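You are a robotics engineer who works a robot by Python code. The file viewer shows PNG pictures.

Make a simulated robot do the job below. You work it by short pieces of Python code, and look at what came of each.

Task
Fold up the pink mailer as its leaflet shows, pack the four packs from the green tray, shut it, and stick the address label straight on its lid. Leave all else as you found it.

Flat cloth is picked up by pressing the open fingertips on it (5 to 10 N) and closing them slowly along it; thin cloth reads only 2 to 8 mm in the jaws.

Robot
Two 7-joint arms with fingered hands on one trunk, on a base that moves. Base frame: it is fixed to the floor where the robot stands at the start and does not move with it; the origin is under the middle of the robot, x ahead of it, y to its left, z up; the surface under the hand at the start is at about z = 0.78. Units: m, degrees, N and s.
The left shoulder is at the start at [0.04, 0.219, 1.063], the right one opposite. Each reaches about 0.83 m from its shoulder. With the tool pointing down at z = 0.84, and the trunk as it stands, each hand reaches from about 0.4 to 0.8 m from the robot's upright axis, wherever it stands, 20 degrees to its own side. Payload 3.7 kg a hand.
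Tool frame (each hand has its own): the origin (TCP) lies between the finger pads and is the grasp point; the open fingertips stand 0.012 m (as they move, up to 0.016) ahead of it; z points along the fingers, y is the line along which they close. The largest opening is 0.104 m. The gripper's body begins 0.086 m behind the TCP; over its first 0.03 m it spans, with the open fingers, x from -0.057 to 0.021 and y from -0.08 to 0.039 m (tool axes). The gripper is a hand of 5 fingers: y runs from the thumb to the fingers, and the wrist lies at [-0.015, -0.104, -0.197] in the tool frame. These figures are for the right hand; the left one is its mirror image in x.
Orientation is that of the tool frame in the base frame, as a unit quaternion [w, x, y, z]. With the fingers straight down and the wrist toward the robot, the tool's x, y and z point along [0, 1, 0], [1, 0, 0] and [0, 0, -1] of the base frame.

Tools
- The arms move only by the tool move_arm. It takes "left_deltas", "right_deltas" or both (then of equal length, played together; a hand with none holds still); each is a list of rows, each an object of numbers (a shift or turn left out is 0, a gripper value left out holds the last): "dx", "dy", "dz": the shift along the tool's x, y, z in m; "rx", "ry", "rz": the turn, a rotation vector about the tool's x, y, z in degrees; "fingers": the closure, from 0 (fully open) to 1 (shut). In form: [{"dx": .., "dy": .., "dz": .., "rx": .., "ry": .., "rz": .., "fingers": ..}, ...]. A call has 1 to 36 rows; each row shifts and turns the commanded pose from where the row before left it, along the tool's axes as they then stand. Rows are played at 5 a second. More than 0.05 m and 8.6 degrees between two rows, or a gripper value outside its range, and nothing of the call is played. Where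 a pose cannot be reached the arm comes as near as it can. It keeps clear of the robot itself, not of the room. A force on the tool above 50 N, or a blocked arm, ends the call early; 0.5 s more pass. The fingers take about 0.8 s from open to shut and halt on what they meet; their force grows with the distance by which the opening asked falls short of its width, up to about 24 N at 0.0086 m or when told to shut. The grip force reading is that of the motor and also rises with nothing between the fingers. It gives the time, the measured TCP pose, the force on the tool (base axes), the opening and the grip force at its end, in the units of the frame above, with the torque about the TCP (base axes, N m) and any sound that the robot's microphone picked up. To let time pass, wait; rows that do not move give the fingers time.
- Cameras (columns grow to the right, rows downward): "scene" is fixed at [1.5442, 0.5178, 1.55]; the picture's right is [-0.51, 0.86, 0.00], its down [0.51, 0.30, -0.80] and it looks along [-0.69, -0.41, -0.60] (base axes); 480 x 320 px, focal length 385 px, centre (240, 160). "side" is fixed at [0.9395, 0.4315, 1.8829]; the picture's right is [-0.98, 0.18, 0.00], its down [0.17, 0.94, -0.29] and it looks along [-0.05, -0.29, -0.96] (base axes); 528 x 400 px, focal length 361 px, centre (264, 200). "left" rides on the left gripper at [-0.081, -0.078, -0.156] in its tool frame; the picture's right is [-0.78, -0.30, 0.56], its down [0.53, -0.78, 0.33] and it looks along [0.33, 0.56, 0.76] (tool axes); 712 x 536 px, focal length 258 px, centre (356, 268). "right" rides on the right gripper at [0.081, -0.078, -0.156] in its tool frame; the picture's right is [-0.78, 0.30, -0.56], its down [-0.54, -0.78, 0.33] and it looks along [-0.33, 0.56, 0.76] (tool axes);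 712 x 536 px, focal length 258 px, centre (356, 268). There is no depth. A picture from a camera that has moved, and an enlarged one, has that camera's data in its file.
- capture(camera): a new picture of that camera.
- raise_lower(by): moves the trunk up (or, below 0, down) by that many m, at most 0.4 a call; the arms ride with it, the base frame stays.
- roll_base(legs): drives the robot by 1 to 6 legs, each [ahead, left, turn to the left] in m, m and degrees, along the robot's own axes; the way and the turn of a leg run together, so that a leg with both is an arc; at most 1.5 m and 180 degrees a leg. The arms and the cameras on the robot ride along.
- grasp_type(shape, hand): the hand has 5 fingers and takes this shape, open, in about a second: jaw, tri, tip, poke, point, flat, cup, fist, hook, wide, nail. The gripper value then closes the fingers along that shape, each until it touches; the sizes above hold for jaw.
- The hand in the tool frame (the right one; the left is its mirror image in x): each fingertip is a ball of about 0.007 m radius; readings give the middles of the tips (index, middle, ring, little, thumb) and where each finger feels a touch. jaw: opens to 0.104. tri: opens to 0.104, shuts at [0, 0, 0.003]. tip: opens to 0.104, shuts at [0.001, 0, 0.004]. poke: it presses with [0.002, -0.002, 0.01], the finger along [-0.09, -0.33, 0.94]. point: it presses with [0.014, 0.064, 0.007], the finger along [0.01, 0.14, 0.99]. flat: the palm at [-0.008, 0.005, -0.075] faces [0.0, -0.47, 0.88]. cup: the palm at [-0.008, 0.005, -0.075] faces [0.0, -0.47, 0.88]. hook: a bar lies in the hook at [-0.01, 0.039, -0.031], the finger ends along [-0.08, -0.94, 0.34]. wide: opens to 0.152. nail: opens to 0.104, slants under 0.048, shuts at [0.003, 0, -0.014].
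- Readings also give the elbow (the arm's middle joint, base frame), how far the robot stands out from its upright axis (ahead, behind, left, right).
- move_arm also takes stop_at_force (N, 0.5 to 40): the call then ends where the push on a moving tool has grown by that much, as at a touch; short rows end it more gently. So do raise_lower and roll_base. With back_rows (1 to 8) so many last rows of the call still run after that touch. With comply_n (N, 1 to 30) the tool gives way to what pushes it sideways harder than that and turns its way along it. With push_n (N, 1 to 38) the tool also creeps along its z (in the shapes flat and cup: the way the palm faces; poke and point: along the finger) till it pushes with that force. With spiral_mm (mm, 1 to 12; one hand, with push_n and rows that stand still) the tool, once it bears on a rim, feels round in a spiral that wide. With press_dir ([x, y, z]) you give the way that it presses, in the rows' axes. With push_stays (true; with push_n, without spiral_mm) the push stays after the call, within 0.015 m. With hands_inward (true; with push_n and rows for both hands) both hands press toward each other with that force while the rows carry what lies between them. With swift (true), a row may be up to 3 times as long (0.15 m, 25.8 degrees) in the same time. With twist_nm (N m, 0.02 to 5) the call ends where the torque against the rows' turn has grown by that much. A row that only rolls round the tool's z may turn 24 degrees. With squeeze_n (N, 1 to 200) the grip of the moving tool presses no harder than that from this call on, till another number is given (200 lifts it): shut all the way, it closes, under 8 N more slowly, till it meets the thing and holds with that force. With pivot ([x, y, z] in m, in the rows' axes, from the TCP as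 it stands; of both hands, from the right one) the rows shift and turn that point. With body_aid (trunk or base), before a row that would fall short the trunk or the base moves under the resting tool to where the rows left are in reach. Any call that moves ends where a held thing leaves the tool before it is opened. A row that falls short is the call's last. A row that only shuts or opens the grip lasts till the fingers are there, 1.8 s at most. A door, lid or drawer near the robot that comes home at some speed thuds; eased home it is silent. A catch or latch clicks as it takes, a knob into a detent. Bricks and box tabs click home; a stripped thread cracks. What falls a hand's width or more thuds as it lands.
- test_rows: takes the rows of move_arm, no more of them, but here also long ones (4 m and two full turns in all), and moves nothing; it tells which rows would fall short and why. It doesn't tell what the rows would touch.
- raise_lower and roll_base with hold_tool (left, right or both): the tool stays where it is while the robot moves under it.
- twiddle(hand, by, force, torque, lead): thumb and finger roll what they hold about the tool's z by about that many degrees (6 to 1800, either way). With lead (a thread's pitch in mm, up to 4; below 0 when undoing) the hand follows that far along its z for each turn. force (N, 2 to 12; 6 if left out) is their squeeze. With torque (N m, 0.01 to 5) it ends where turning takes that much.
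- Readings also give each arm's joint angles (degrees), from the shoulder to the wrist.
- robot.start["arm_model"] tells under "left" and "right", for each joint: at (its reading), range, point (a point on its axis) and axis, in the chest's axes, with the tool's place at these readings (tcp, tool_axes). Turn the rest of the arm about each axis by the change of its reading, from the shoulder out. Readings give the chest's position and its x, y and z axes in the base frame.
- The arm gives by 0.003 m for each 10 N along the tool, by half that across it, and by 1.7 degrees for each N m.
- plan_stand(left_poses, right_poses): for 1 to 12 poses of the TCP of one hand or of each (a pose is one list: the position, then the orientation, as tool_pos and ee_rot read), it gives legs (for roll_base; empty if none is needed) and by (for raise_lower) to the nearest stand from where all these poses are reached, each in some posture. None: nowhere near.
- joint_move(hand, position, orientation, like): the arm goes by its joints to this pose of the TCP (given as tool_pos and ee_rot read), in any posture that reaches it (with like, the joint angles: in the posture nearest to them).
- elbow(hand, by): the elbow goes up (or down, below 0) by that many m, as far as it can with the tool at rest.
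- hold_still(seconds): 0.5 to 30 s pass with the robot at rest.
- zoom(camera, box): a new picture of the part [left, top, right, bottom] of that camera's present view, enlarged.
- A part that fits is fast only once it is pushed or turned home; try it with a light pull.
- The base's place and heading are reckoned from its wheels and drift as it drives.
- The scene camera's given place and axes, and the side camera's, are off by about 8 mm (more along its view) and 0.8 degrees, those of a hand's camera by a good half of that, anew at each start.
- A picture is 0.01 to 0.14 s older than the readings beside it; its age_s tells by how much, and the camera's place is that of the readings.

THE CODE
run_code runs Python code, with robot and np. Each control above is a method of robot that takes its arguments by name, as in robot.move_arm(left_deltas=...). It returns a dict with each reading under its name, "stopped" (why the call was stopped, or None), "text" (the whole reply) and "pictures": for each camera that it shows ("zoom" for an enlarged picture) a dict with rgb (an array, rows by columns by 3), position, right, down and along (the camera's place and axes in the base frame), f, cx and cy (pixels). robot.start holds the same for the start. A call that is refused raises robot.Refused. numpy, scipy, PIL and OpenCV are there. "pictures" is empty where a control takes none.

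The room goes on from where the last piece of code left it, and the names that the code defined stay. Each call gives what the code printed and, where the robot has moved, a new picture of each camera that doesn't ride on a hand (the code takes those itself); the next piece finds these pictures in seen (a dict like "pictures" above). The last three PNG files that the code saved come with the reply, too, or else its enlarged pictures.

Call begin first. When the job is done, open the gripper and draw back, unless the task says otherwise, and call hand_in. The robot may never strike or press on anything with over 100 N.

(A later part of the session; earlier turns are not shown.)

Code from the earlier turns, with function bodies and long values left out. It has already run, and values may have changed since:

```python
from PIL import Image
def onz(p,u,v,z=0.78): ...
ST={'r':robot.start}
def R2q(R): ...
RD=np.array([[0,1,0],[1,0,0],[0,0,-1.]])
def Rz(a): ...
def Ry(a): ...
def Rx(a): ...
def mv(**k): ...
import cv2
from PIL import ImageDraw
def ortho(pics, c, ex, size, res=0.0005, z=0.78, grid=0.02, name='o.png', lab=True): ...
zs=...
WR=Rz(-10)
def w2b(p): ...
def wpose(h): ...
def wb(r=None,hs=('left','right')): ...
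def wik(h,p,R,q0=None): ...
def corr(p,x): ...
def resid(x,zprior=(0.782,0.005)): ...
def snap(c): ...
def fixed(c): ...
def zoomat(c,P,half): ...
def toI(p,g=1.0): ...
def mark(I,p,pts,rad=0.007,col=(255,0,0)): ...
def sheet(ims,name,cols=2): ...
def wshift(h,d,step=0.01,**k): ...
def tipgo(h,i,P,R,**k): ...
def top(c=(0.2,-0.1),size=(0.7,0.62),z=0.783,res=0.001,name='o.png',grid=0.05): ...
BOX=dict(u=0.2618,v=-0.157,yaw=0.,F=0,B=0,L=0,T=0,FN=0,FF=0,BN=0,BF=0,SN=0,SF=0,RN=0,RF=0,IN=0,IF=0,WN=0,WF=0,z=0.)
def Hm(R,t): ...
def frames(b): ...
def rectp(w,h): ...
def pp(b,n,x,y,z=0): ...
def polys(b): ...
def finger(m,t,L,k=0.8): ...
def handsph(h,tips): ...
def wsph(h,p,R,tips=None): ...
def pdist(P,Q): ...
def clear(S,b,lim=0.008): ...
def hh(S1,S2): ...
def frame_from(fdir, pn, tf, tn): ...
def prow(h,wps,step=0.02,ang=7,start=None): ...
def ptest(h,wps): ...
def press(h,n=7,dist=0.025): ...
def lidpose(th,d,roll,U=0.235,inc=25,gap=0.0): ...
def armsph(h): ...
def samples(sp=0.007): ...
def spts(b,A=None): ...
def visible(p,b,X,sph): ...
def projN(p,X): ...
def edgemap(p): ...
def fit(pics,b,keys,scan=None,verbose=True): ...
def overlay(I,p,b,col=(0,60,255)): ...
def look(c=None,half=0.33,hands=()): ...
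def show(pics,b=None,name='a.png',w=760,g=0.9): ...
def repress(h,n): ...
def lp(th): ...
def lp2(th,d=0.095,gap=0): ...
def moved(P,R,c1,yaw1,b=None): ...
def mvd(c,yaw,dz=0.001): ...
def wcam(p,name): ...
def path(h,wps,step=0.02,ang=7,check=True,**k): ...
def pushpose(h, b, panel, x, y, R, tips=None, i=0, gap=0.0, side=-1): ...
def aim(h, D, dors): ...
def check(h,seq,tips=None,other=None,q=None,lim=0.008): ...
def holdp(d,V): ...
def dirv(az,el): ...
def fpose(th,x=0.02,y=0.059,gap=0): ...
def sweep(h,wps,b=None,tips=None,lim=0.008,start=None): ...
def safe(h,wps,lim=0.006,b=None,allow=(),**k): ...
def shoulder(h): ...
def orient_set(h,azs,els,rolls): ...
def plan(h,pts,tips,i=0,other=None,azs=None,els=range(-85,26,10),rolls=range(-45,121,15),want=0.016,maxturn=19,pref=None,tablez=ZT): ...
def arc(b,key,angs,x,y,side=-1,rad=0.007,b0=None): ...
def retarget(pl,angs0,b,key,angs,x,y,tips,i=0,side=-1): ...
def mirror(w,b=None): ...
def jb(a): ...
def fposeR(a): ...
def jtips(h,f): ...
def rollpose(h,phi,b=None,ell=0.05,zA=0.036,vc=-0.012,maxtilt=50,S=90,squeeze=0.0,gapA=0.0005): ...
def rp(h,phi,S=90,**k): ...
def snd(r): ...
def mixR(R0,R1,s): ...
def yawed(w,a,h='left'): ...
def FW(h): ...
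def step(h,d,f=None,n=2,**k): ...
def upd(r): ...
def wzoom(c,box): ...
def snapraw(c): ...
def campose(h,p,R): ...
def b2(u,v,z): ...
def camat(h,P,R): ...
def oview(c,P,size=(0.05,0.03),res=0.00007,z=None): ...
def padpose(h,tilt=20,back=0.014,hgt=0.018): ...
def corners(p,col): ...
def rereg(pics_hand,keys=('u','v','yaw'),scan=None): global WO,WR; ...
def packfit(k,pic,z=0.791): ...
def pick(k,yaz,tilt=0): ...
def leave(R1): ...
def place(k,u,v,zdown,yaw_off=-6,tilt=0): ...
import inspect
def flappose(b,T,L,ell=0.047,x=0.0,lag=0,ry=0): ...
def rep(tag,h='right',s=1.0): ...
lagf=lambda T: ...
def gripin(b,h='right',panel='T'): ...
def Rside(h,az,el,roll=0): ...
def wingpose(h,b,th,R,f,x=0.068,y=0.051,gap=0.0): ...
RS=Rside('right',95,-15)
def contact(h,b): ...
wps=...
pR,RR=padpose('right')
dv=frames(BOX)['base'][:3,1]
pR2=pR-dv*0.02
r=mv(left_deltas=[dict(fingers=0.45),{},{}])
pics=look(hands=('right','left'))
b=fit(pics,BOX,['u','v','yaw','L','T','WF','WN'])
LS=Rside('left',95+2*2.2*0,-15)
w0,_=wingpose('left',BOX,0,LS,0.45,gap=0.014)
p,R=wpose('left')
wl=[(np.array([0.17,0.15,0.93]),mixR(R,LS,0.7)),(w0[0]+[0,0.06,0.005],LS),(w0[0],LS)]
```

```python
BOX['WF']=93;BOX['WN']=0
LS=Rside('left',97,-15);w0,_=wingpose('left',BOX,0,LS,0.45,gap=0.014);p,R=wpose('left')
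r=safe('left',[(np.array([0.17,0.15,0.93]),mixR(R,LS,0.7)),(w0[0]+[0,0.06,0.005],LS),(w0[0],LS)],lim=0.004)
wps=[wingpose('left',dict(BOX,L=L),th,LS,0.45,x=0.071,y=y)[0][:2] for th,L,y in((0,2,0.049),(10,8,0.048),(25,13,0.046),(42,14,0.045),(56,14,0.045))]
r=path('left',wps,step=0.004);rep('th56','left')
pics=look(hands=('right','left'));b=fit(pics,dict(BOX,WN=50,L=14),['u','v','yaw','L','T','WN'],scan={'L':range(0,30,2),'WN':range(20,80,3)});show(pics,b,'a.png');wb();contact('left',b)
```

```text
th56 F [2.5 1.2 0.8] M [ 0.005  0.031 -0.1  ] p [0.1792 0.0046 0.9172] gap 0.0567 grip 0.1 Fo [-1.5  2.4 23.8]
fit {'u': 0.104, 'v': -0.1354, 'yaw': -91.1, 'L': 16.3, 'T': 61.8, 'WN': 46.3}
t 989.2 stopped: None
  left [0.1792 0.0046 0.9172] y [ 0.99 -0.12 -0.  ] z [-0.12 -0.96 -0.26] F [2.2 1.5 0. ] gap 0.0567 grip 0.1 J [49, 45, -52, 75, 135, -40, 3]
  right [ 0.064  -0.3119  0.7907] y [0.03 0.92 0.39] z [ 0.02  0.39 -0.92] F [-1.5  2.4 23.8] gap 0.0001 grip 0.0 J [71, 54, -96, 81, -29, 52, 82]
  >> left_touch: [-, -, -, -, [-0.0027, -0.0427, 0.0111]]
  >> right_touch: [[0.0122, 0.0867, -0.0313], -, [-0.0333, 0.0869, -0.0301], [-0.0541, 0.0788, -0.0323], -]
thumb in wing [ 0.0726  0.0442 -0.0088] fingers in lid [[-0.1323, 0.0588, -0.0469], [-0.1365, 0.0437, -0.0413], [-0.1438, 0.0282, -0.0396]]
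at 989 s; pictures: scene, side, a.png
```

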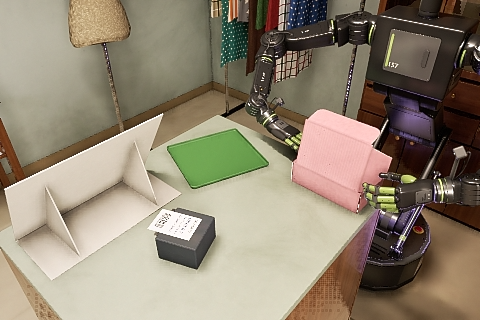

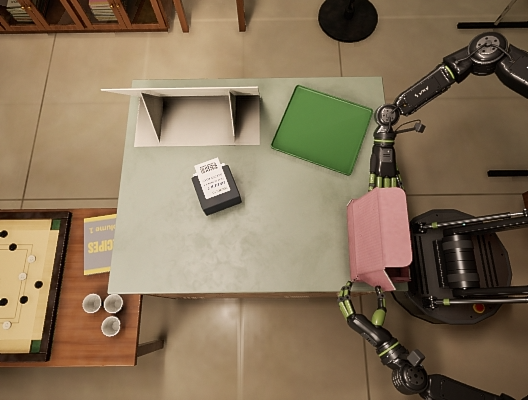

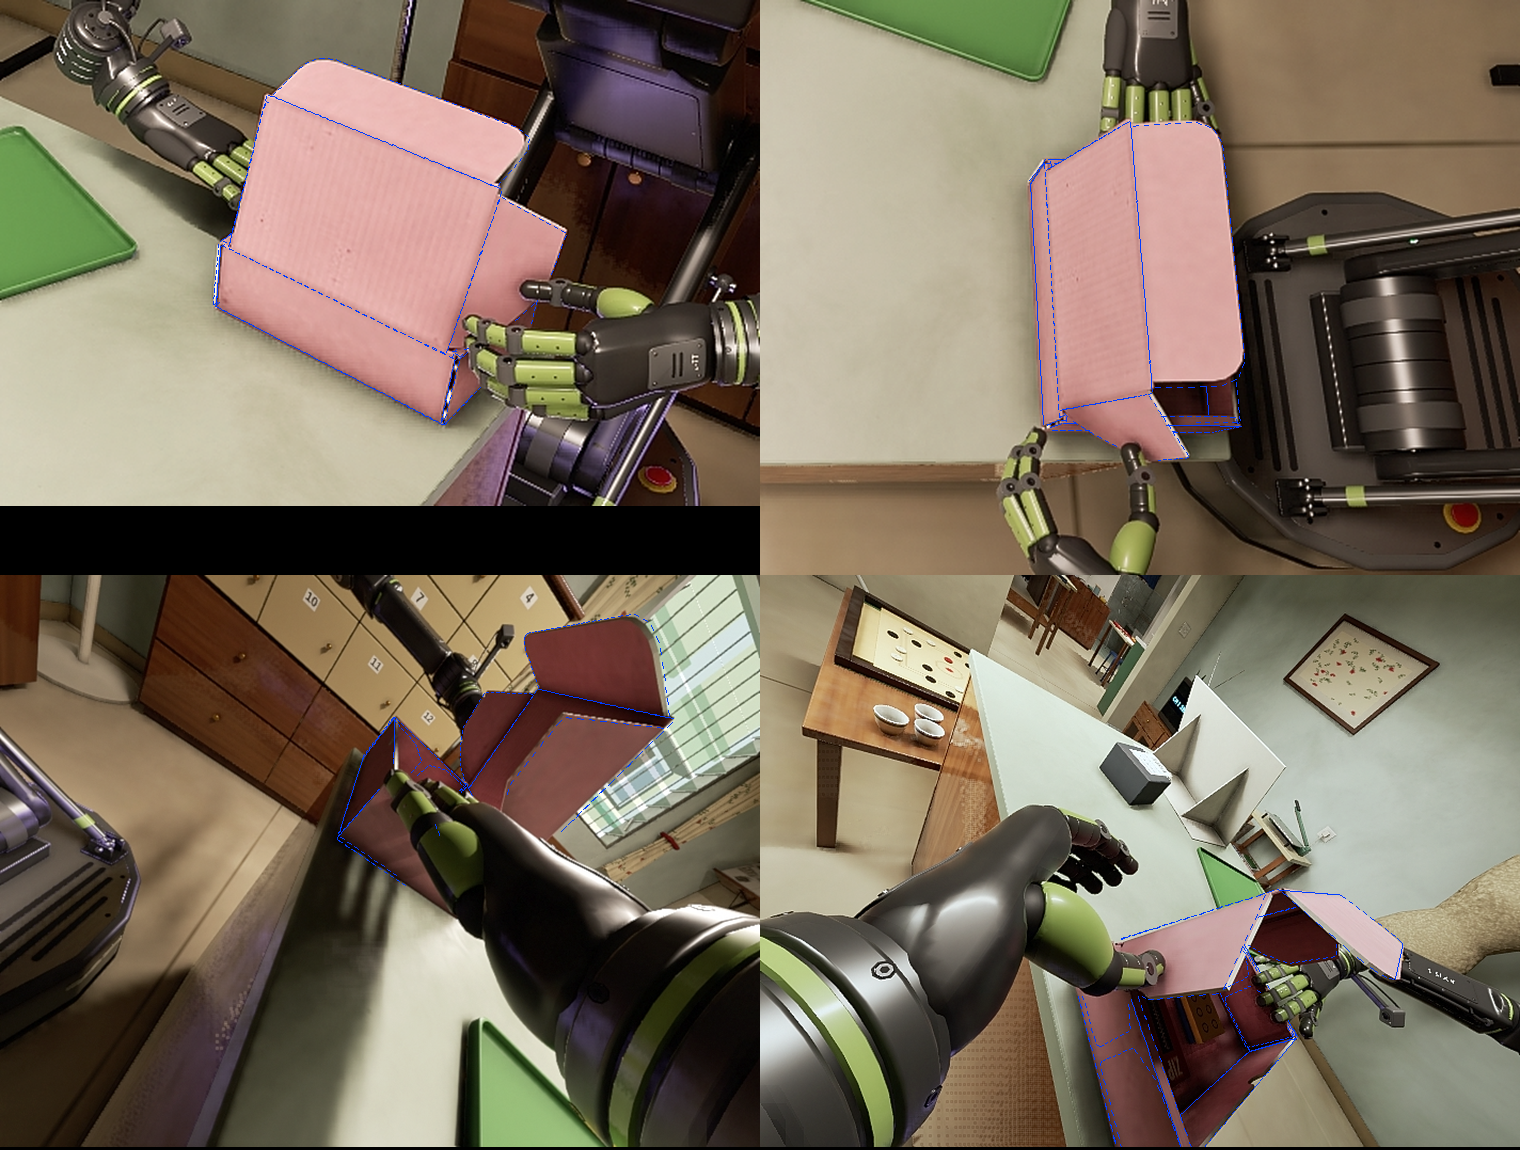

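```python
BOX.update(b)
wps=[wingpose('left',dict(BOX,L=L),th,LS,0.45,x=0.072,y=y)[0][:2] for th,L,y in((58,15,0.045),(72,13,0.046),(88,11,0.046))]
r=path('left',wps,step=0.004);rep('th88','left')
pics=look(hands=('right','left'));b=fit(pics,dict(BOX,WN=85,L=11),['u','v','yaw','L','T','WN'],scan={'L':range(0,30,2),'WN':range(60,110,3)});c=contact('left',b);BOX.update(b)
if c[1]<0.053:
    wps=[wingpose('left',dict(BOX,L=L),th,LS,f,x=0.072,y=y,gap=-0.002)[0] for th,L,y,f in((100,8,0.048,0.51),(112,6,0.048,0.56),(124,5,0.048,0.61),(135,4,0.048,0.66))]
    r=path('left',wps,step=0.003);rep('th135','left')
    pics=look(hands=('right','left'));b=fit(pics,dict(BOX,WN=132,L=3),['u','v','yaw','L','T','WN'],scan={'L':range(-10,20,2),'WN':range(110,160,3)});contact('left',b)
show(pics,b,'a.png');wb();print(ST['r']['left_fingertips'])
```

```text
th88 F [0.9 1.7 0.3] M [-0.025  0.026 -0.05 ] p [ 0.1633 -0.0192  0.918 ] gap 0.0562 grip 0.0 Fo [-1.3  1.9 25.5]
fit {'u': 0.1031, 'v': -0.1378, 'yaw': -91.1, 'L': 10.2, 'T': 62.7, 'WN': 83.9}
thumb in wing [ 0.0718  0.0486 -0.0109] fingers in lid [[-0.1106, 0.0664, -0.026], [-0.115, 0.0509, -0.0221], [-0.1223, 0.0352, -0.022]]
th135 F [-0.4  2.8  0.8] M [-0.008 -0.012 -0.05 ] p [ 0.1656 -0.0614  0.9243] gap 0.0362 grip 0.0 Fo [-1.  -1.  24.5]
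fit {'u': 0.1043, 'v': -0.139, 'yaw': -90.7, 'L': 3.0, 'T': 62.1, 'WN': 128.9}
thumb in wing [ 0.0714  0.0501 -0.0055] fingers in lid [[-0.0699, 0.0764, -0.0065], [-0.0747, 0.0602, -0.0086], [-0.0832, 0.0447, -0.0094]]
t 997.4 stopped: None
  left [ 0.1656 -0.0614  0.9243] y [ 0.99 -0.12  0.01] z [-0.11 -0.96 -0.26] F [-1.   1.8  0.2] gap 0.0362 grip 0.0 J [51, 43, -59, 84, 129, -28, 11]
  right [ 0.0644 -0.3131  0.791 ] y [0.03 0.92 0.4 ] z [ 0.03  0.4  -0.92] F [-1.  -1.  24.5] gap 0.0 grip 0.0 J [70, 54, -96, 81, -28, 52, 81]
  >> left_touch: [-, -, -, -, [0.0008, -0.0211, 0.0063]]
  >> right_touch: [[0.0124, 0.0844, -0.0317], [-0.0119, 0.0852, -0.0311], [-0.0325, 0.0859, -0.0313], [-0.0544, 0.0777, -0.0319], -]
[[-0.0064, 0.0233, 0.0046], [0.0105, 0.025, 0.0039], [0.0277, 0.025, -0.0003], [0.0428, 0.0269, -0.0118], [-0.0002, -0.0263, 0.0024]]
at 997 s; pictures: scene, side, a.png
```

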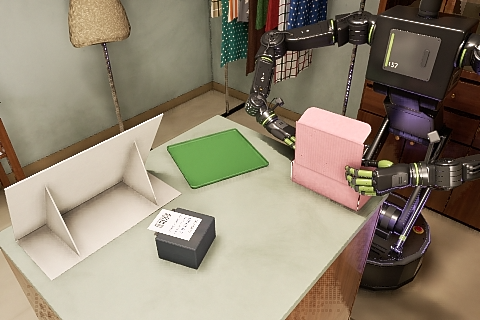

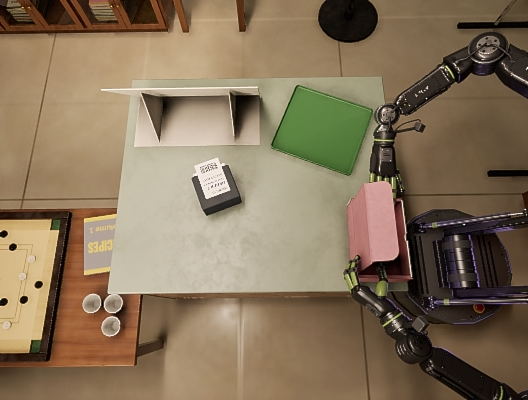

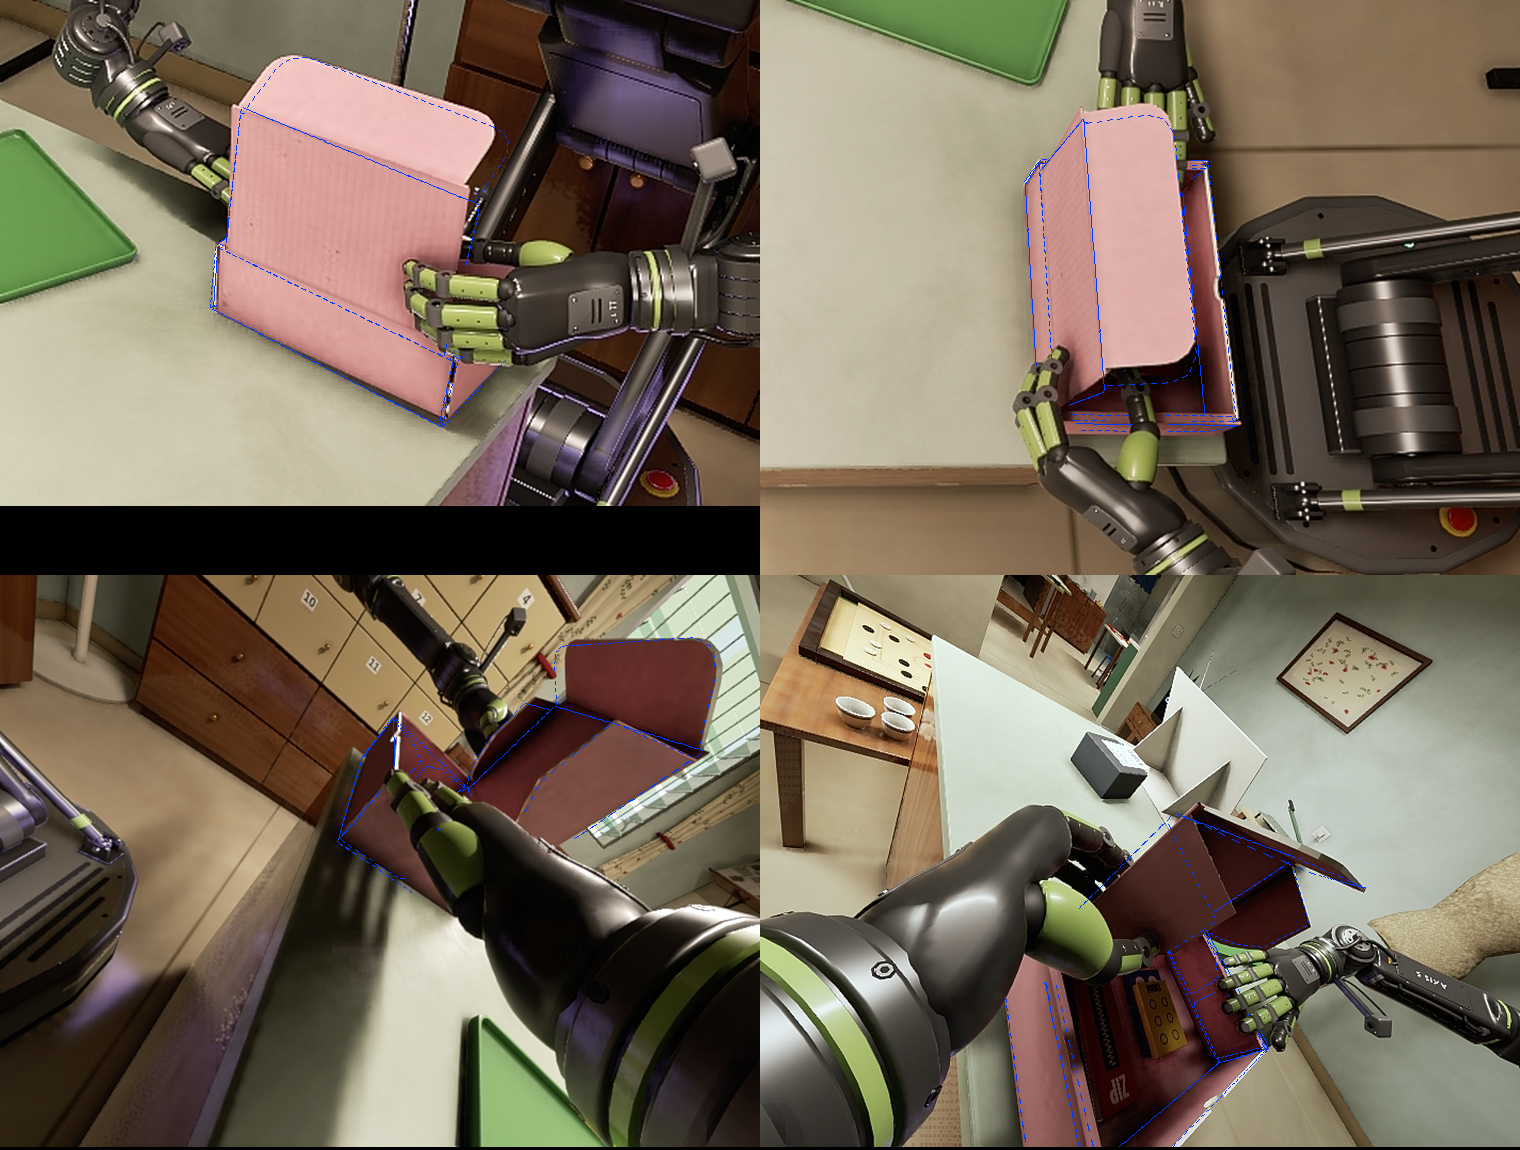

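```python
PKL=wpose('left')
wps=[wingpose('left',dict(BOX,L=L),th,LS,f,x=0.072,y=y,gap=g)[0] for th,L,y,f,g in((124,4,0.048,0.60,-0.002),(110,4,0.048,0.54,-0.002),(95,4,0.048,0.48,0),(78,4,0.048,0.43,0.008))]
r=path('left',wps,step=0.003);rep('off','left')
pics=look(hands=('right','left'));b=fit(pics,dict(BOX,WN=88,L=3),['u','v','yaw','L','T','WN','WF'],scan={'L':range(-10,30,2),'WN':range(60,120,2)});show(pics,b,'a.png');wb();contact('left',b)
for p in pics: fit([p],b,['u','v','yaw','L','WN','WF'])
```

```text
off F [-0.1  0.1 -0.1] M [-0.017  0.038 -0.01 ] p [ 0.1752 -0.007   0.9236] gap 0.0579 grip 0.0 Fo [-1.1  2.9 25.8]
fit {'u': 0.1043, 'v': -0.1355, 'yaw': -90.9, 'L': 2.4, 'T': 63.6, 'WN': 92.8, 'WF': 99.0}
t 1002.9 stopped: None
  left [ 0.1752 -0.007   0.9236] y [ 0.99 -0.12 -0.01] z [-0.12 -0.96 -0.25] F [ 0.1 -0.2 -0.5] gap 0.0579 grip 0.0 J [49, 46, -54, 78, 135, -36, 5]
  right [ 0.0641 -0.3112  0.7907] y [0.04 0.92 0.39] z [ 0.03  0.39 -0.92] F [-1.1  2.9 25.8] gap 0.0 grip 0.1 J [70, 54, -96, 81, -29, 51, 81]
  >> right_touch: [[0.0117, 0.0847, -0.0326], [-0.0114, 0.0869, -0.031], [-0.0315, 0.0858, -0.0312], [-0.0553, 0.0778, -0.0321], -]
thumb in wing [ 0.0704  0.0445 -0.0284] fingers in lid [[-0.1207, 0.075, -0.0284], [-0.1253, 0.0579, -0.0285], [-0.1327, 0.0438, -0.0287]]
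fit {'u': 0.1029, 'v': -0.137, 'yaw': -90.4, 'L': 1.8, 'WN': 91.7, 'WF': 92.7}
fit {'u': 0.1048, 'v': -0.1357, 'yaw': -90.9, 'L': 2.4, 'WN': 92.4, 'WF': 92.6}
fit {'u': 0.103, 'v': -0.1305, 'yaw': -91.0, 'L': 2.1, 'WN': 85.9, 'WF': 93.4}
fit {'u': 0.1054, 'v': -0.1339, 'yaw': -91.5, 'L': 4.0, 'WN': 101.6, 'WF': 93.0}
at 1003 s; pictures: scene, side, a.png
```

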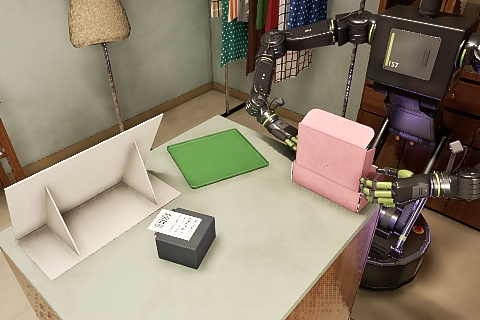

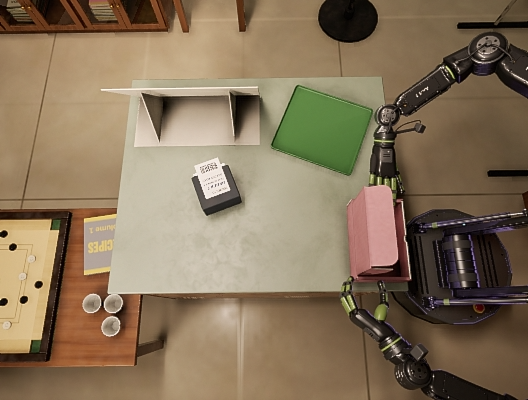

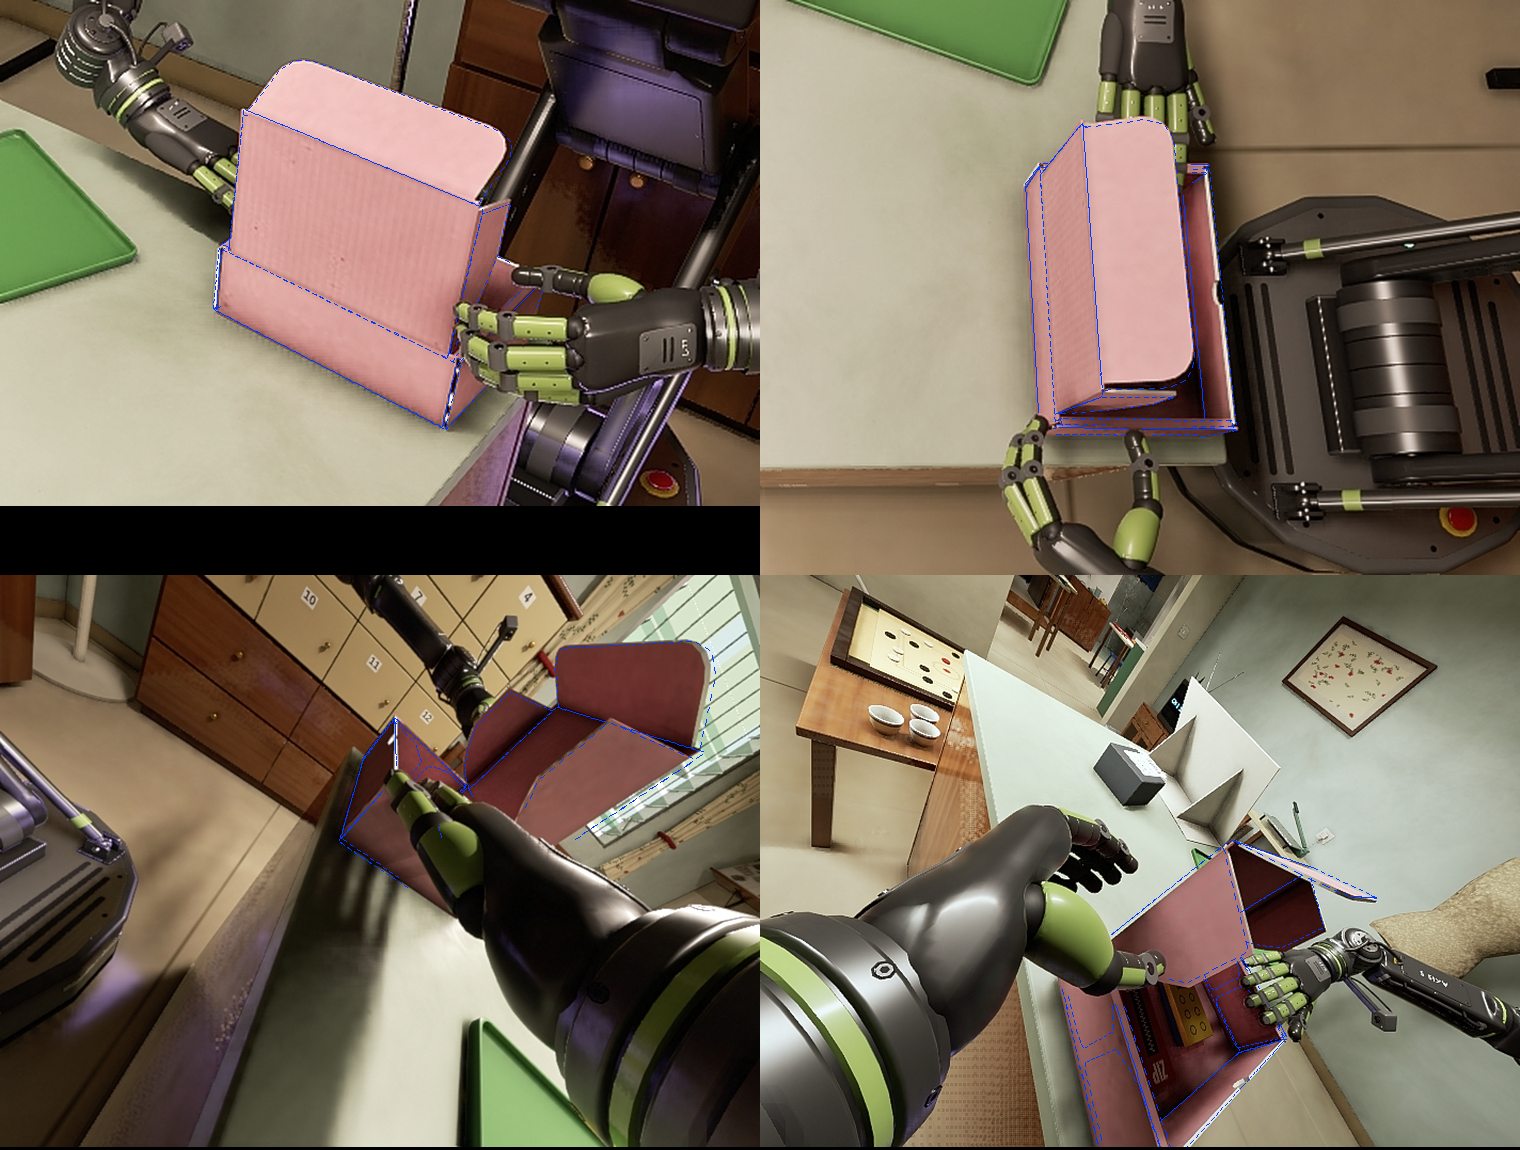

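```python
BOX.update(b);BOX['WF']=93
p,R=wpose('left');RV=RD@Rx(-15)
r=safe('left',[(p+[0,0.05,0.005],R),(np.array([0.08,0.10,0.93]),mixR(R,RV,0.5)),(np.array([0.0,0.053,0.90]),RV)],lim=0.004)
p,R=wpose('right');r=path('right',[(p+[0,0,0.010],R),(p+[-0.005,-0.04,0.025],R),(p+[-0.04,-0.09,0.08],R)],step=0.015)
r=upd(robot.grasp_type(shape='jaw',hand='right'));r=mv(right_deltas=[dict(fingers=0.45),{},{}])
r=safe('right',[(np.array([0.0,-0.323,0.90]),RV)],lim=0.004);wb()
pics=look(hands=('right','left'));b=fit(pics,BOX,['u','v','yaw','L','T','WN','WF']);show(pics,b,'a.png')
for p in pics: fit([p],b,['u','v','yaw','L','WN','WF'])
zs=[zoomat('left',pp(b,'L',-0.106,0.05,0.03),0.13),zoomat('right',pp(b,'L',0.106,0.05,0.03),0.13)];show(zs,None,'b.png',g=0.6)
```

```text
Traceback (most recent call last):
  File "code129", line 3, in <module>
    r=safe('left',[(p+[0,0.05,0.005],R),(np.array([0.08,0.10,0.93]),mixR(R,RV,0.5)),(np.array([0.0,0.053,0.90]),RV)],lim=0.004)
  File "code43", line 18, in safe
    k.setdefault('step',0.035);k.setdefault('ang',8);return path(h,wps,**k)
                                                            ~~~~^^^^^^^^^^^
  File "code41", line 6, in path
    if 'short' in t: raise RuntimeError('NOT RUN '+t)
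                     ^^^^^^^^^^^^^^^^^^^^^^^^^^^^^^^^
RuntimeError: NOT RUN left hand would fall short: row 12 (row 12: joint 4 at its end (1 is at the shoulder); short by 0.009 m and 3.0 degrees; the last pose is in reach with the trunk moved by 0.05 m; with body_aid the robot looks for a place from which the rows are in reach)
at 1003 s; pictures: scene, side
```

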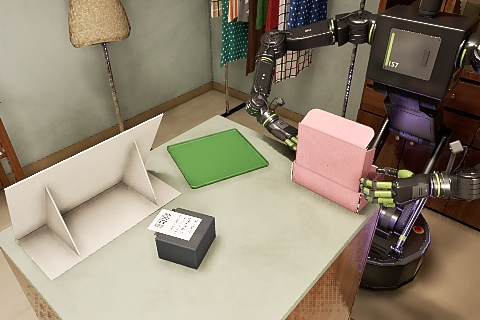

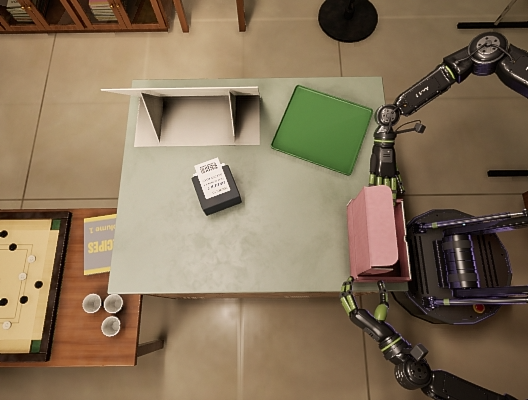

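```python
p,R=wpose('left');RVl=Rz(-15)@RD;RVr=Rz(15)@RD
Pl=np.array([-0.035,-0.029,1.03])-RVl@[-0.081,-0.078,-0.156];Pr=np.array([-0.035,-0.24,1.03])-RVr@[0.081,-0.078,-0.156];print(Pl,Pr)
r=safe('left',[(p+[0,0.05,0.005],R),(np.array([0.10,0.10,0.93]),mixR(R,RVl,0.5)),(Pl+[0,0.02,0.04],RVl),(Pl,RVl)],lim=0.004)
p,R=wpose('right');r=path('right',[(p+[0,0,0.010],R),(p+[-0.005,-0.04,0.025],R),(p+[-0.02,-0.09,0.08],R)],step=0.015)
r=upd(robot.grasp_type(shape='jaw',hand='right'));r=mv(right_deltas=[dict(fingers=0.45),{},{}])
r=safe('right',[(Pr+[0,-0.03,0.03],RVr),(Pr,RVr)],lim=0.004);wb()
pics=look(hands=('right','left'));b=fit(pics,BOX,['u','v','yaw','L','T','WN','WF']);show(pics,b,'a.png')
for p in pics: fit([p],b,['u','v','yaw','L','WN','WF'])
zs=[zoomat('left',pp(b,'L',-0.106,0.05,0.03),0.13),zoomat('right',pp(b,'L',0.106,0.05,0.03),0.13)];show(zs,None,'b.png',g=0.6)
```

```text
[0.0613 0.0291 0.874 ] [ 0.0613 -0.2981  0.874 ]
Traceback (most recent call last):
  File "code130", line 6, in <module>
    r=safe('right',[(Pr+[0,-0.03,0.03],RVr),(Pr,RVr)],lim=0.004);wb()
  File "code43", line 18, in safe
    k.setdefault('step',0.035);k.setdefault('ang',8);return path(h,wps,**k)
                                                            ~~~~^^^^^^^^^^^
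  File "code41", line 6, in path
    if 'short' in t: raise RuntimeError('NOT RUN '+t)
                     ^^^^^^^^^^^^^^^^^^^^^^^^^^^^^^^^
RuntimeError: NOT RUN right hand would fall short: row 10 (row 10: joint 5, 6, 7 at its end (1 is at the shoulder); short by 0.034 m and 1.0 degrees; another posture of the arm reaches the last pose; with body_aid the robot looks for a place from which the rows are in reach)
at 1012 s; pictures: scene, side
```

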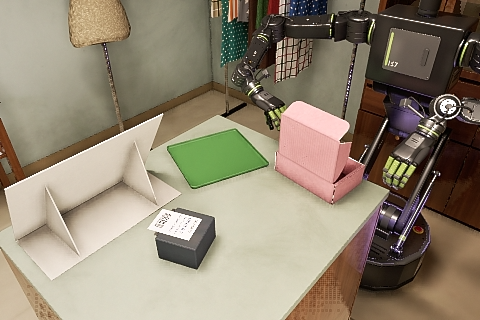

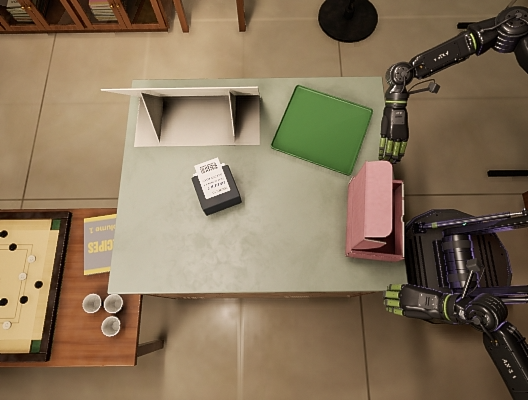

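```python
wb()
pics=look([0.11,-0.25,0.86],0.36,hands=('right','left'))
b=fit(pics[:2],dict(BOX,v=-0.2,yaw=-96),['u','v','yaw','L','T','WN','WF'],scan={'v':np.arange(-0.24,-0.16,0.003),'yaw':range(-105,-85,1),'u':np.arange(0.08,0.14,0.003)})
b=fit(pics[:2],b,['u','v','yaw','L','T','WN','WF'],scan={'v':np.arange(-0.24,-0.16,0.003),'yaw':range(-105,-85,1),'u':np.arange(0.08,0.14,0.003)});show(pics,b,'a.png')
```

```text
t 1012.0 stopped: None
  left [0.0605 0.0259 0.8733] y [ 0.97 -0.26 -0.  ] z [-0.  0. -1.] F [ 0.5 -0.   0.3] gap 0.0579 grip 0.1 J [70, 54, -77, 122, 49, -71, 56]
  right [ 0.0442 -0.4029  0.8597] y [0.04 0.94 0.34] z [ 0.01  0.34 -0.94] F [0.6 1.  0.8] gap 0.0571 grip 0.0 J [79, 67, -96, 85, -32, 64, 87]
fit {'u': 0.1058, 'v': -0.2018, 'yaw': -96.4, 'L': 2.9, 'T': 64.5, 'WN': 90.3, 'WF': 88.8}
fit {'u': 0.1058, 'v': -0.2018, 'yaw': -96.4, 'L': 2.9, 'T': 64.5, 'WN': 90.3, 'WF': 91.2}
at 1012 s; pictures: a.png
```

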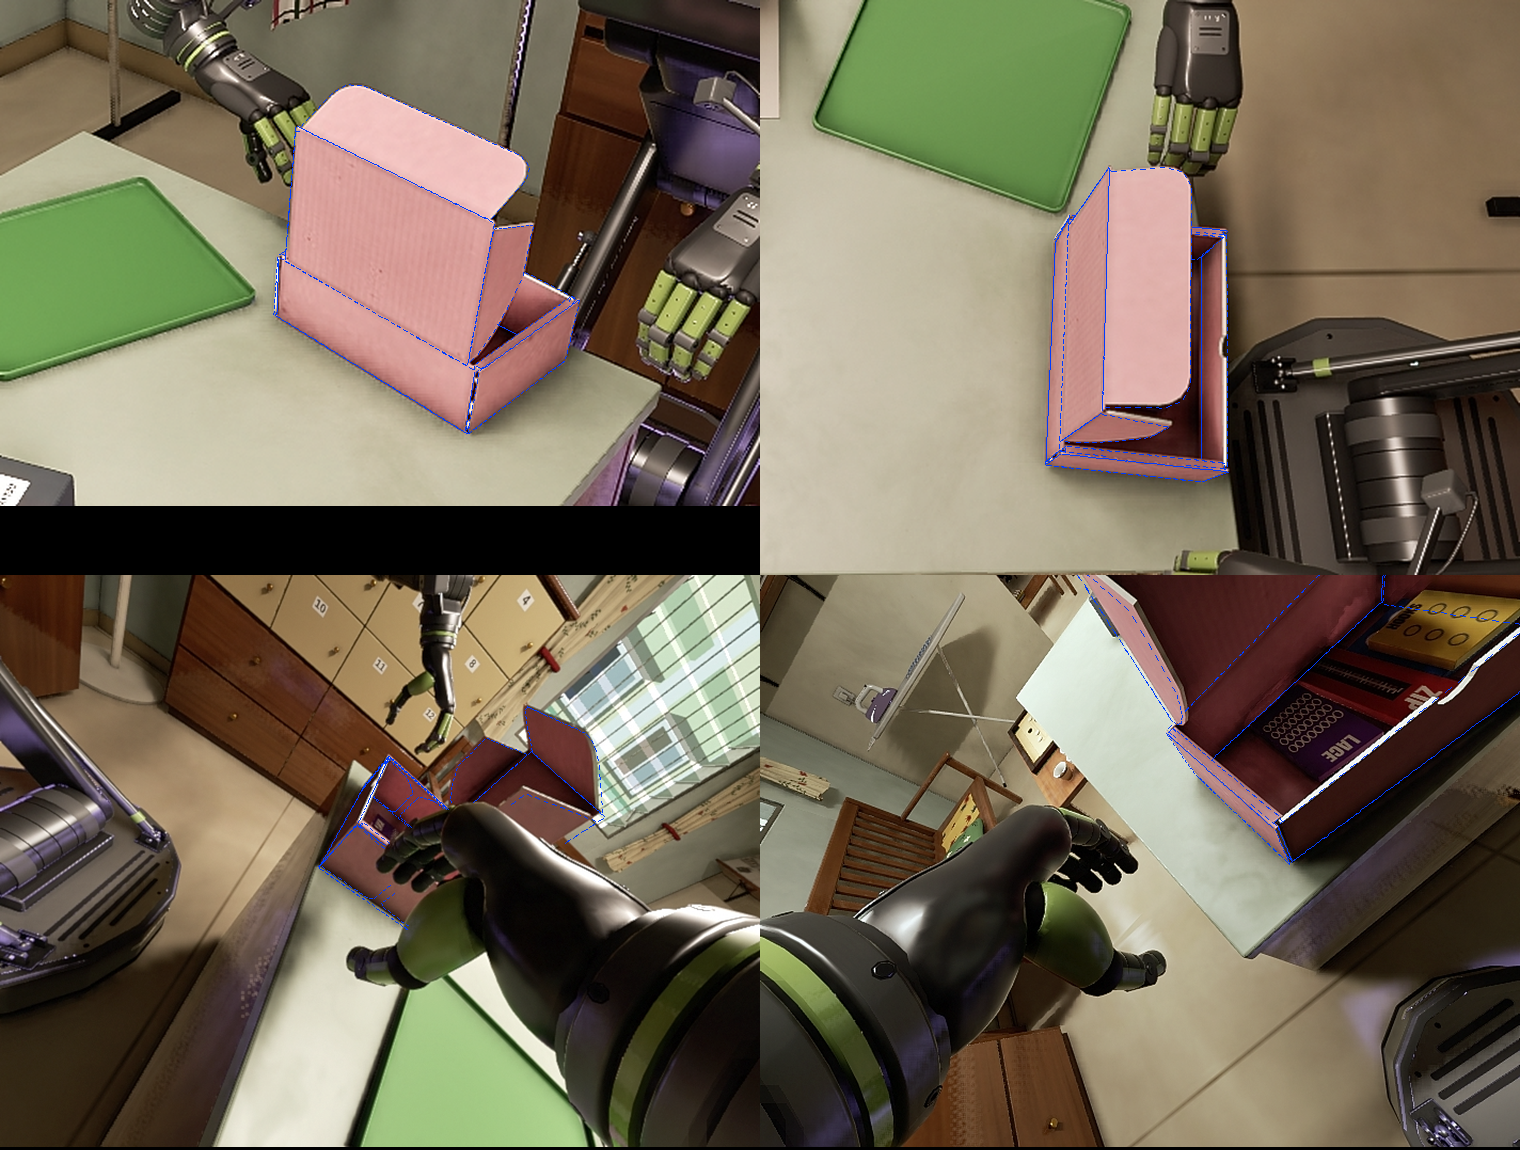

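```python
BOX.update(b)
p,R=wpose('right');r=path('right',[(p+[0,-0.05,0.12],R)],step=0.03)
P=np.array([0.08,-0.47,1.0]);q,e,ea,el=wik('right',P,RVr,np.array([70,54,-77,122,49,-71,56.]));print(q.round(),e,ea)
r=upd(robot.joint_move(hand='right',position=w2b(P).tolist(),orientation=R2q(WR@RVr),like=[float(x) for x in q]));wb(r,('right',))
Pr=pp(BOX,'base',0.104,-0.11,0)*[1,1,0]+[0,0,1.02]-RVr@[0.081,-0.078,-0.156];print(Pr)
r=safe('right',[(Pr+[0,-0.03,0.03],RVr),(Pr,RVr)],lim=0.006)
Pl=pp(BOX,'base',-0.104,-0.11,0)*[1,1,0]+[0,0,1.02]-RVl@[-0.081,-0.078,-0.156];print(Pl)
r=safe('left',[(Pl,RVl)],lim=0.006);wb()
pics=look(hands=('right','left'));b=fit(pics,BOX,['u','v','yaw','L','T','WN','WF']);show(pics,b,'a.png')
for p in pics: fit([p],b,['u','v','yaw','L','WN','WF'])
show([pics[3],pics[2]],None,'b.png',g=0.55)
```

```text
[ 82.  75. -66. 110.  81. -71.  21.] 1.9229626863835638e-16 3.385856283343225e-14
t 1017.2 stopped: None
  right [ 0.0807 -0.47    0.9997] y [0.97 0.26 0.  ] z [ 0.  0. -1.] F [ 1.3 -0.1  0. ] gap 0.0571 grip 0.1 J [86, 75, -69, 110, 82, -71, 21]
[ 0.0812 -0.3509  0.864 ]
[ 0.1045 -0.0281  0.864 ]
t 1020.6 stopped: None
  left [ 0.1042 -0.026   0.8656] y [ 0.97 -0.26  0.  ] z [ 0.01  0.   -1.  ] F [ 0.1  0.1 -0.4] gap 0.0579 grip 0.1 J [72, 41, -80, 111, 46, -71, 57]
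  right [ 0.08   -0.3504  0.864 ] y [ 0.96  0.26 -0.01] z [-0.01 -0.   -1.  ] F [-0.3 -0.7  0.5] gap 0.0571 grip 0.0 J [69, 61, -78, 118, 52, -62, 48]
fit {'u': 0.1054, 'v': -0.2019, 'yaw': -96.3, 'L': 2.7, 'T': 64.7, 'WN': 90.3, 'WF': 91.7}
fit {'u': 0.1048, 'v': -0.2013, 'yaw': -96.5, 'L': 2.3, 'WN': 89.9, 'WF': 85.0}
fit {'u': 0.106, 'v': -0.202, 'yaw': -96.4, 'L': 2.9, 'WN': 90.5, 'WF': 92.3}
fit {'u': 0.104, 'v': -0.2017, 'yaw': -95.8, 'L': 7.2, 'WN': 112.3, 'WF': 91.0}
fit {'u': 0.1093, 'v': -0.2024, 'yaw': -95.6, 'L': 10.3, 'WN': 89.7, 'WF': 91.7}
at 1021 s; pictures: scene, side, a.png, b.png
```

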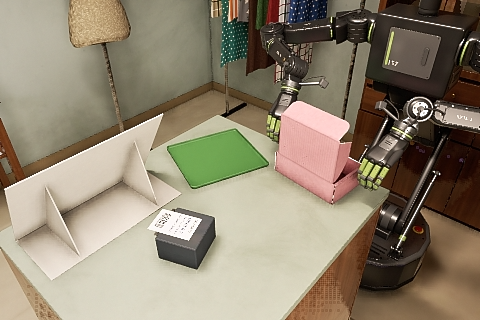

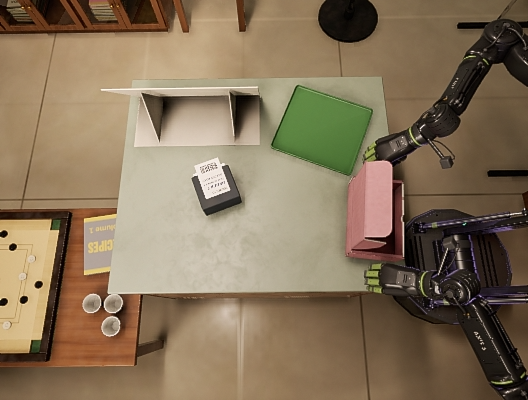

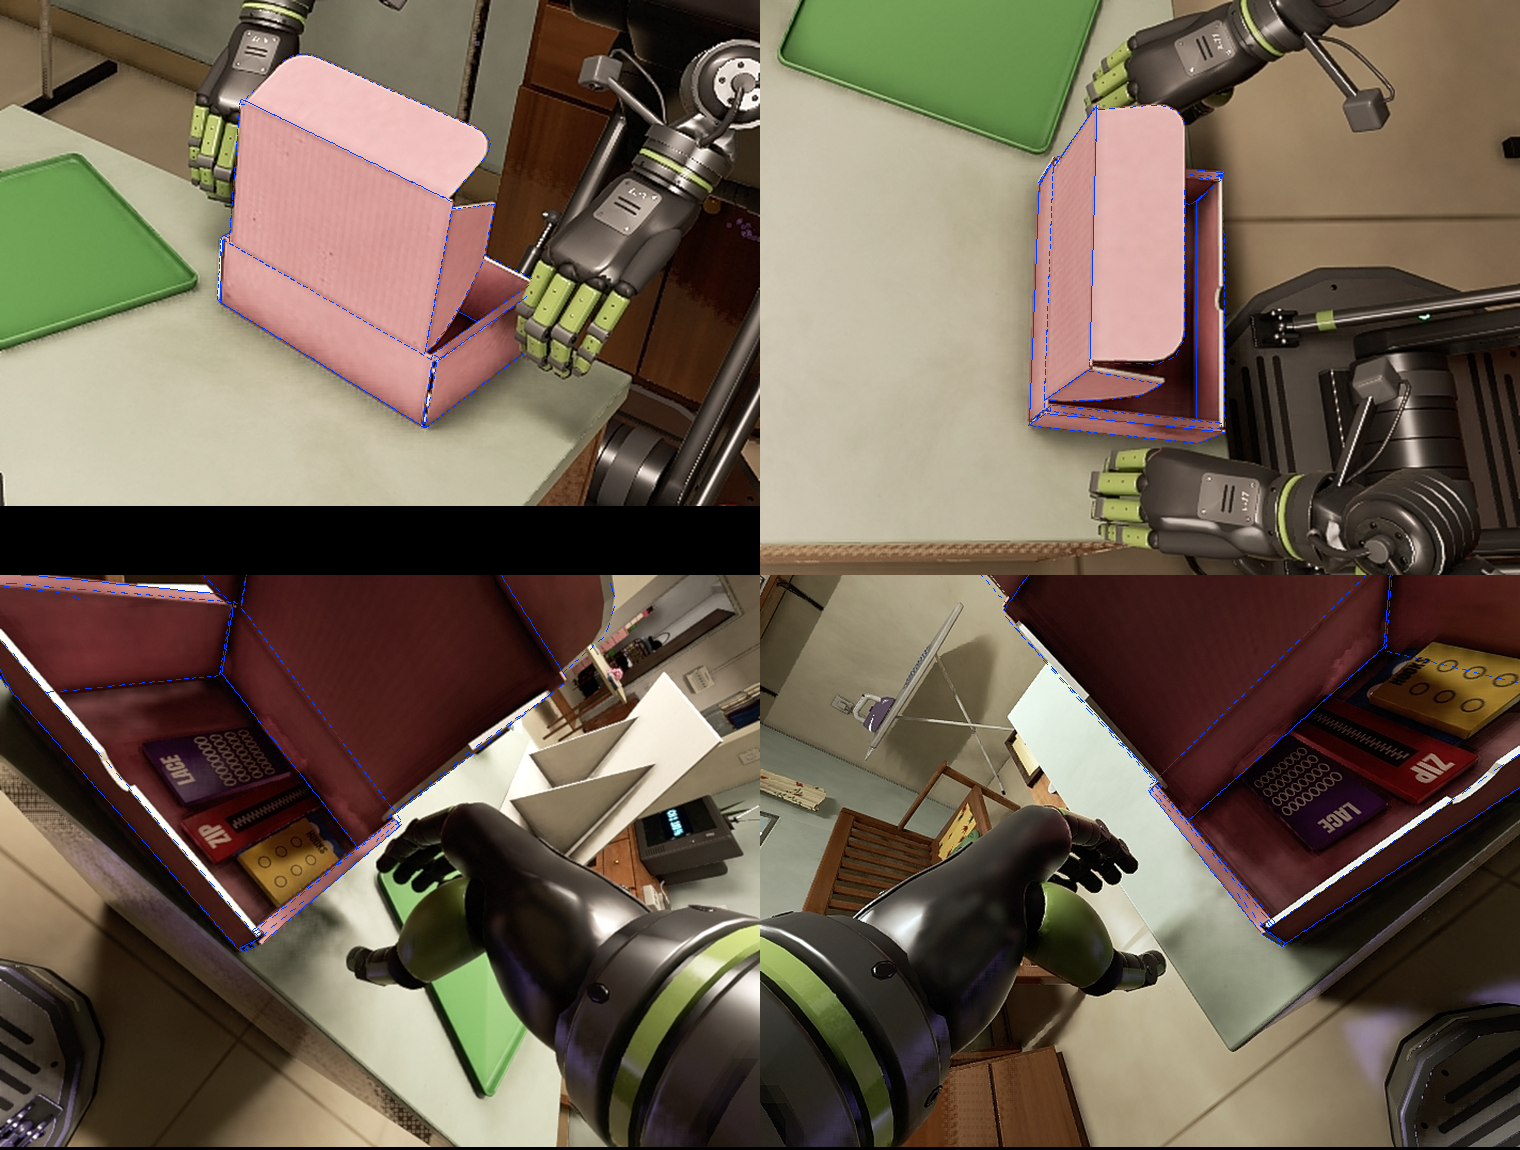

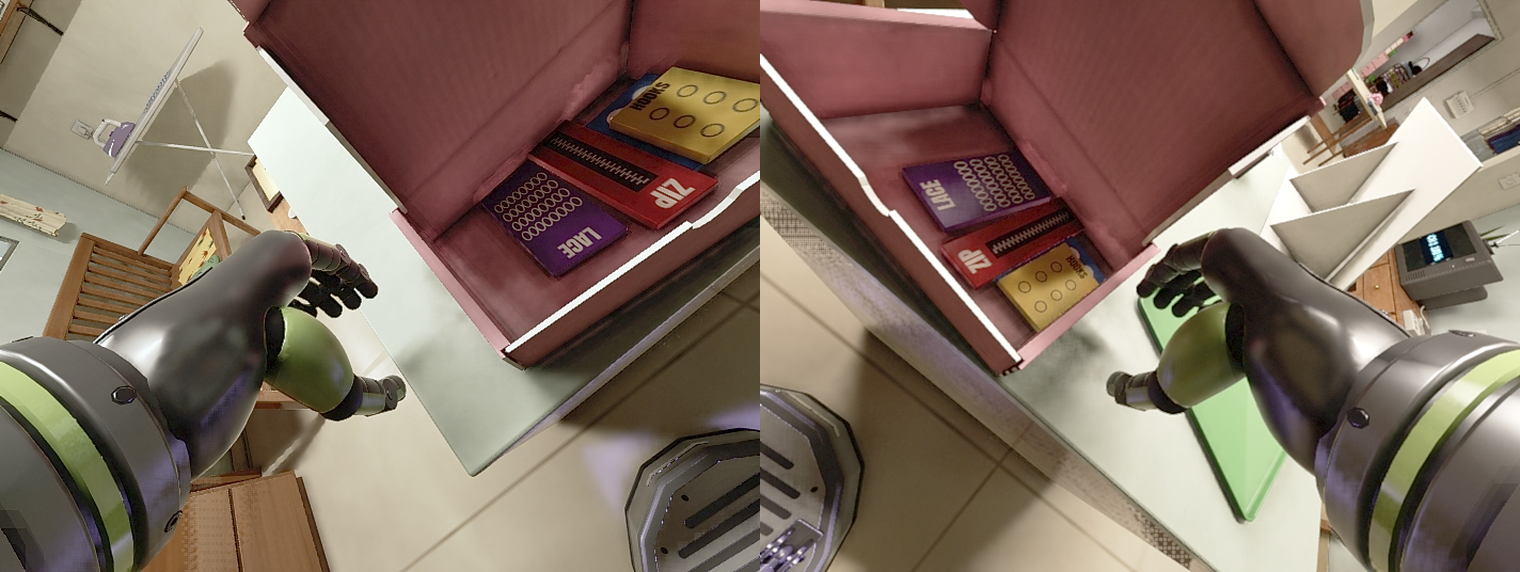

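```python
BOX.update(b);BOX['WN']=90.3;BOX['WF']=91.5
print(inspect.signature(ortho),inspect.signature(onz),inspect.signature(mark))
R2=Rz(-35)@RD;P2=pp(BOX,'base',-0.03,-0.12,0)*[1,1,0]+[0,0,1.045]-R2@[-0.081,-0.078,-0.156];print(P2)
wl=[(wpose('left')[0]+[-0.02,0,0.04],RVl),(P2,R2)];print(sweep('left',wl,lim=0.012))
def boxortho(p,z,res=0.0004,g=0.55):
    us=np.arange(-0.135,0.135,res);vs=np.arange(0.09,-0.09,-res);U,V=np.meshgrid(us,vs);F=frames(BOX)['base']
    X=F[:3,3]*[1,1,0]+U.reshape(-1,1)*F[:3,0]+V.reshape(-1,1)*F[:3,1]+[0,0,z];uv,k=projN(p,X)
    I=cv2.remap(np.array(toI(p,g)),(uv[:,0]-.5).reshape(U.shape).astype(np.float32),(uv[:,1]-.5).reshape(U.shape).astype(np.float32),cv2.INTER_CUBIC)
    I=Image.fromarray(I);d=ImageDraw.Draw(I);f=lambda u,v:((u+0.135)/res,(0.09-v)/res)
    d.rectangle([f(-0.107,0.0735),f(0.107,-0.0735)],outline=(0,255,255))
    for u in np.arange(-0.1,0.101,0.02): d.line([f(u,-0.08),f(u,-0.085)],fill=(255,255,0));d.text(f(u-0.003,-0.085),f'{u*1000:.0f}',fill=(255,255,0))
    return I
sheet([boxortho(pics[3],0.802),boxortho(pics[2],0.802),boxortho(pics[3],0.792),boxortho(pics[2],0.792)],'a.png',2)
```

```text
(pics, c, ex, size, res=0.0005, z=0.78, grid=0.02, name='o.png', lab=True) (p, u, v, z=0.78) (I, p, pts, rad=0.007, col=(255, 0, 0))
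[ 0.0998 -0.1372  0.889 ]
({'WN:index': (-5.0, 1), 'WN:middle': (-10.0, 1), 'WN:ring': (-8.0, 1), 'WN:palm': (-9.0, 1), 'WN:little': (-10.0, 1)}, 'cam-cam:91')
at 1021 s; pictures: a.png
```

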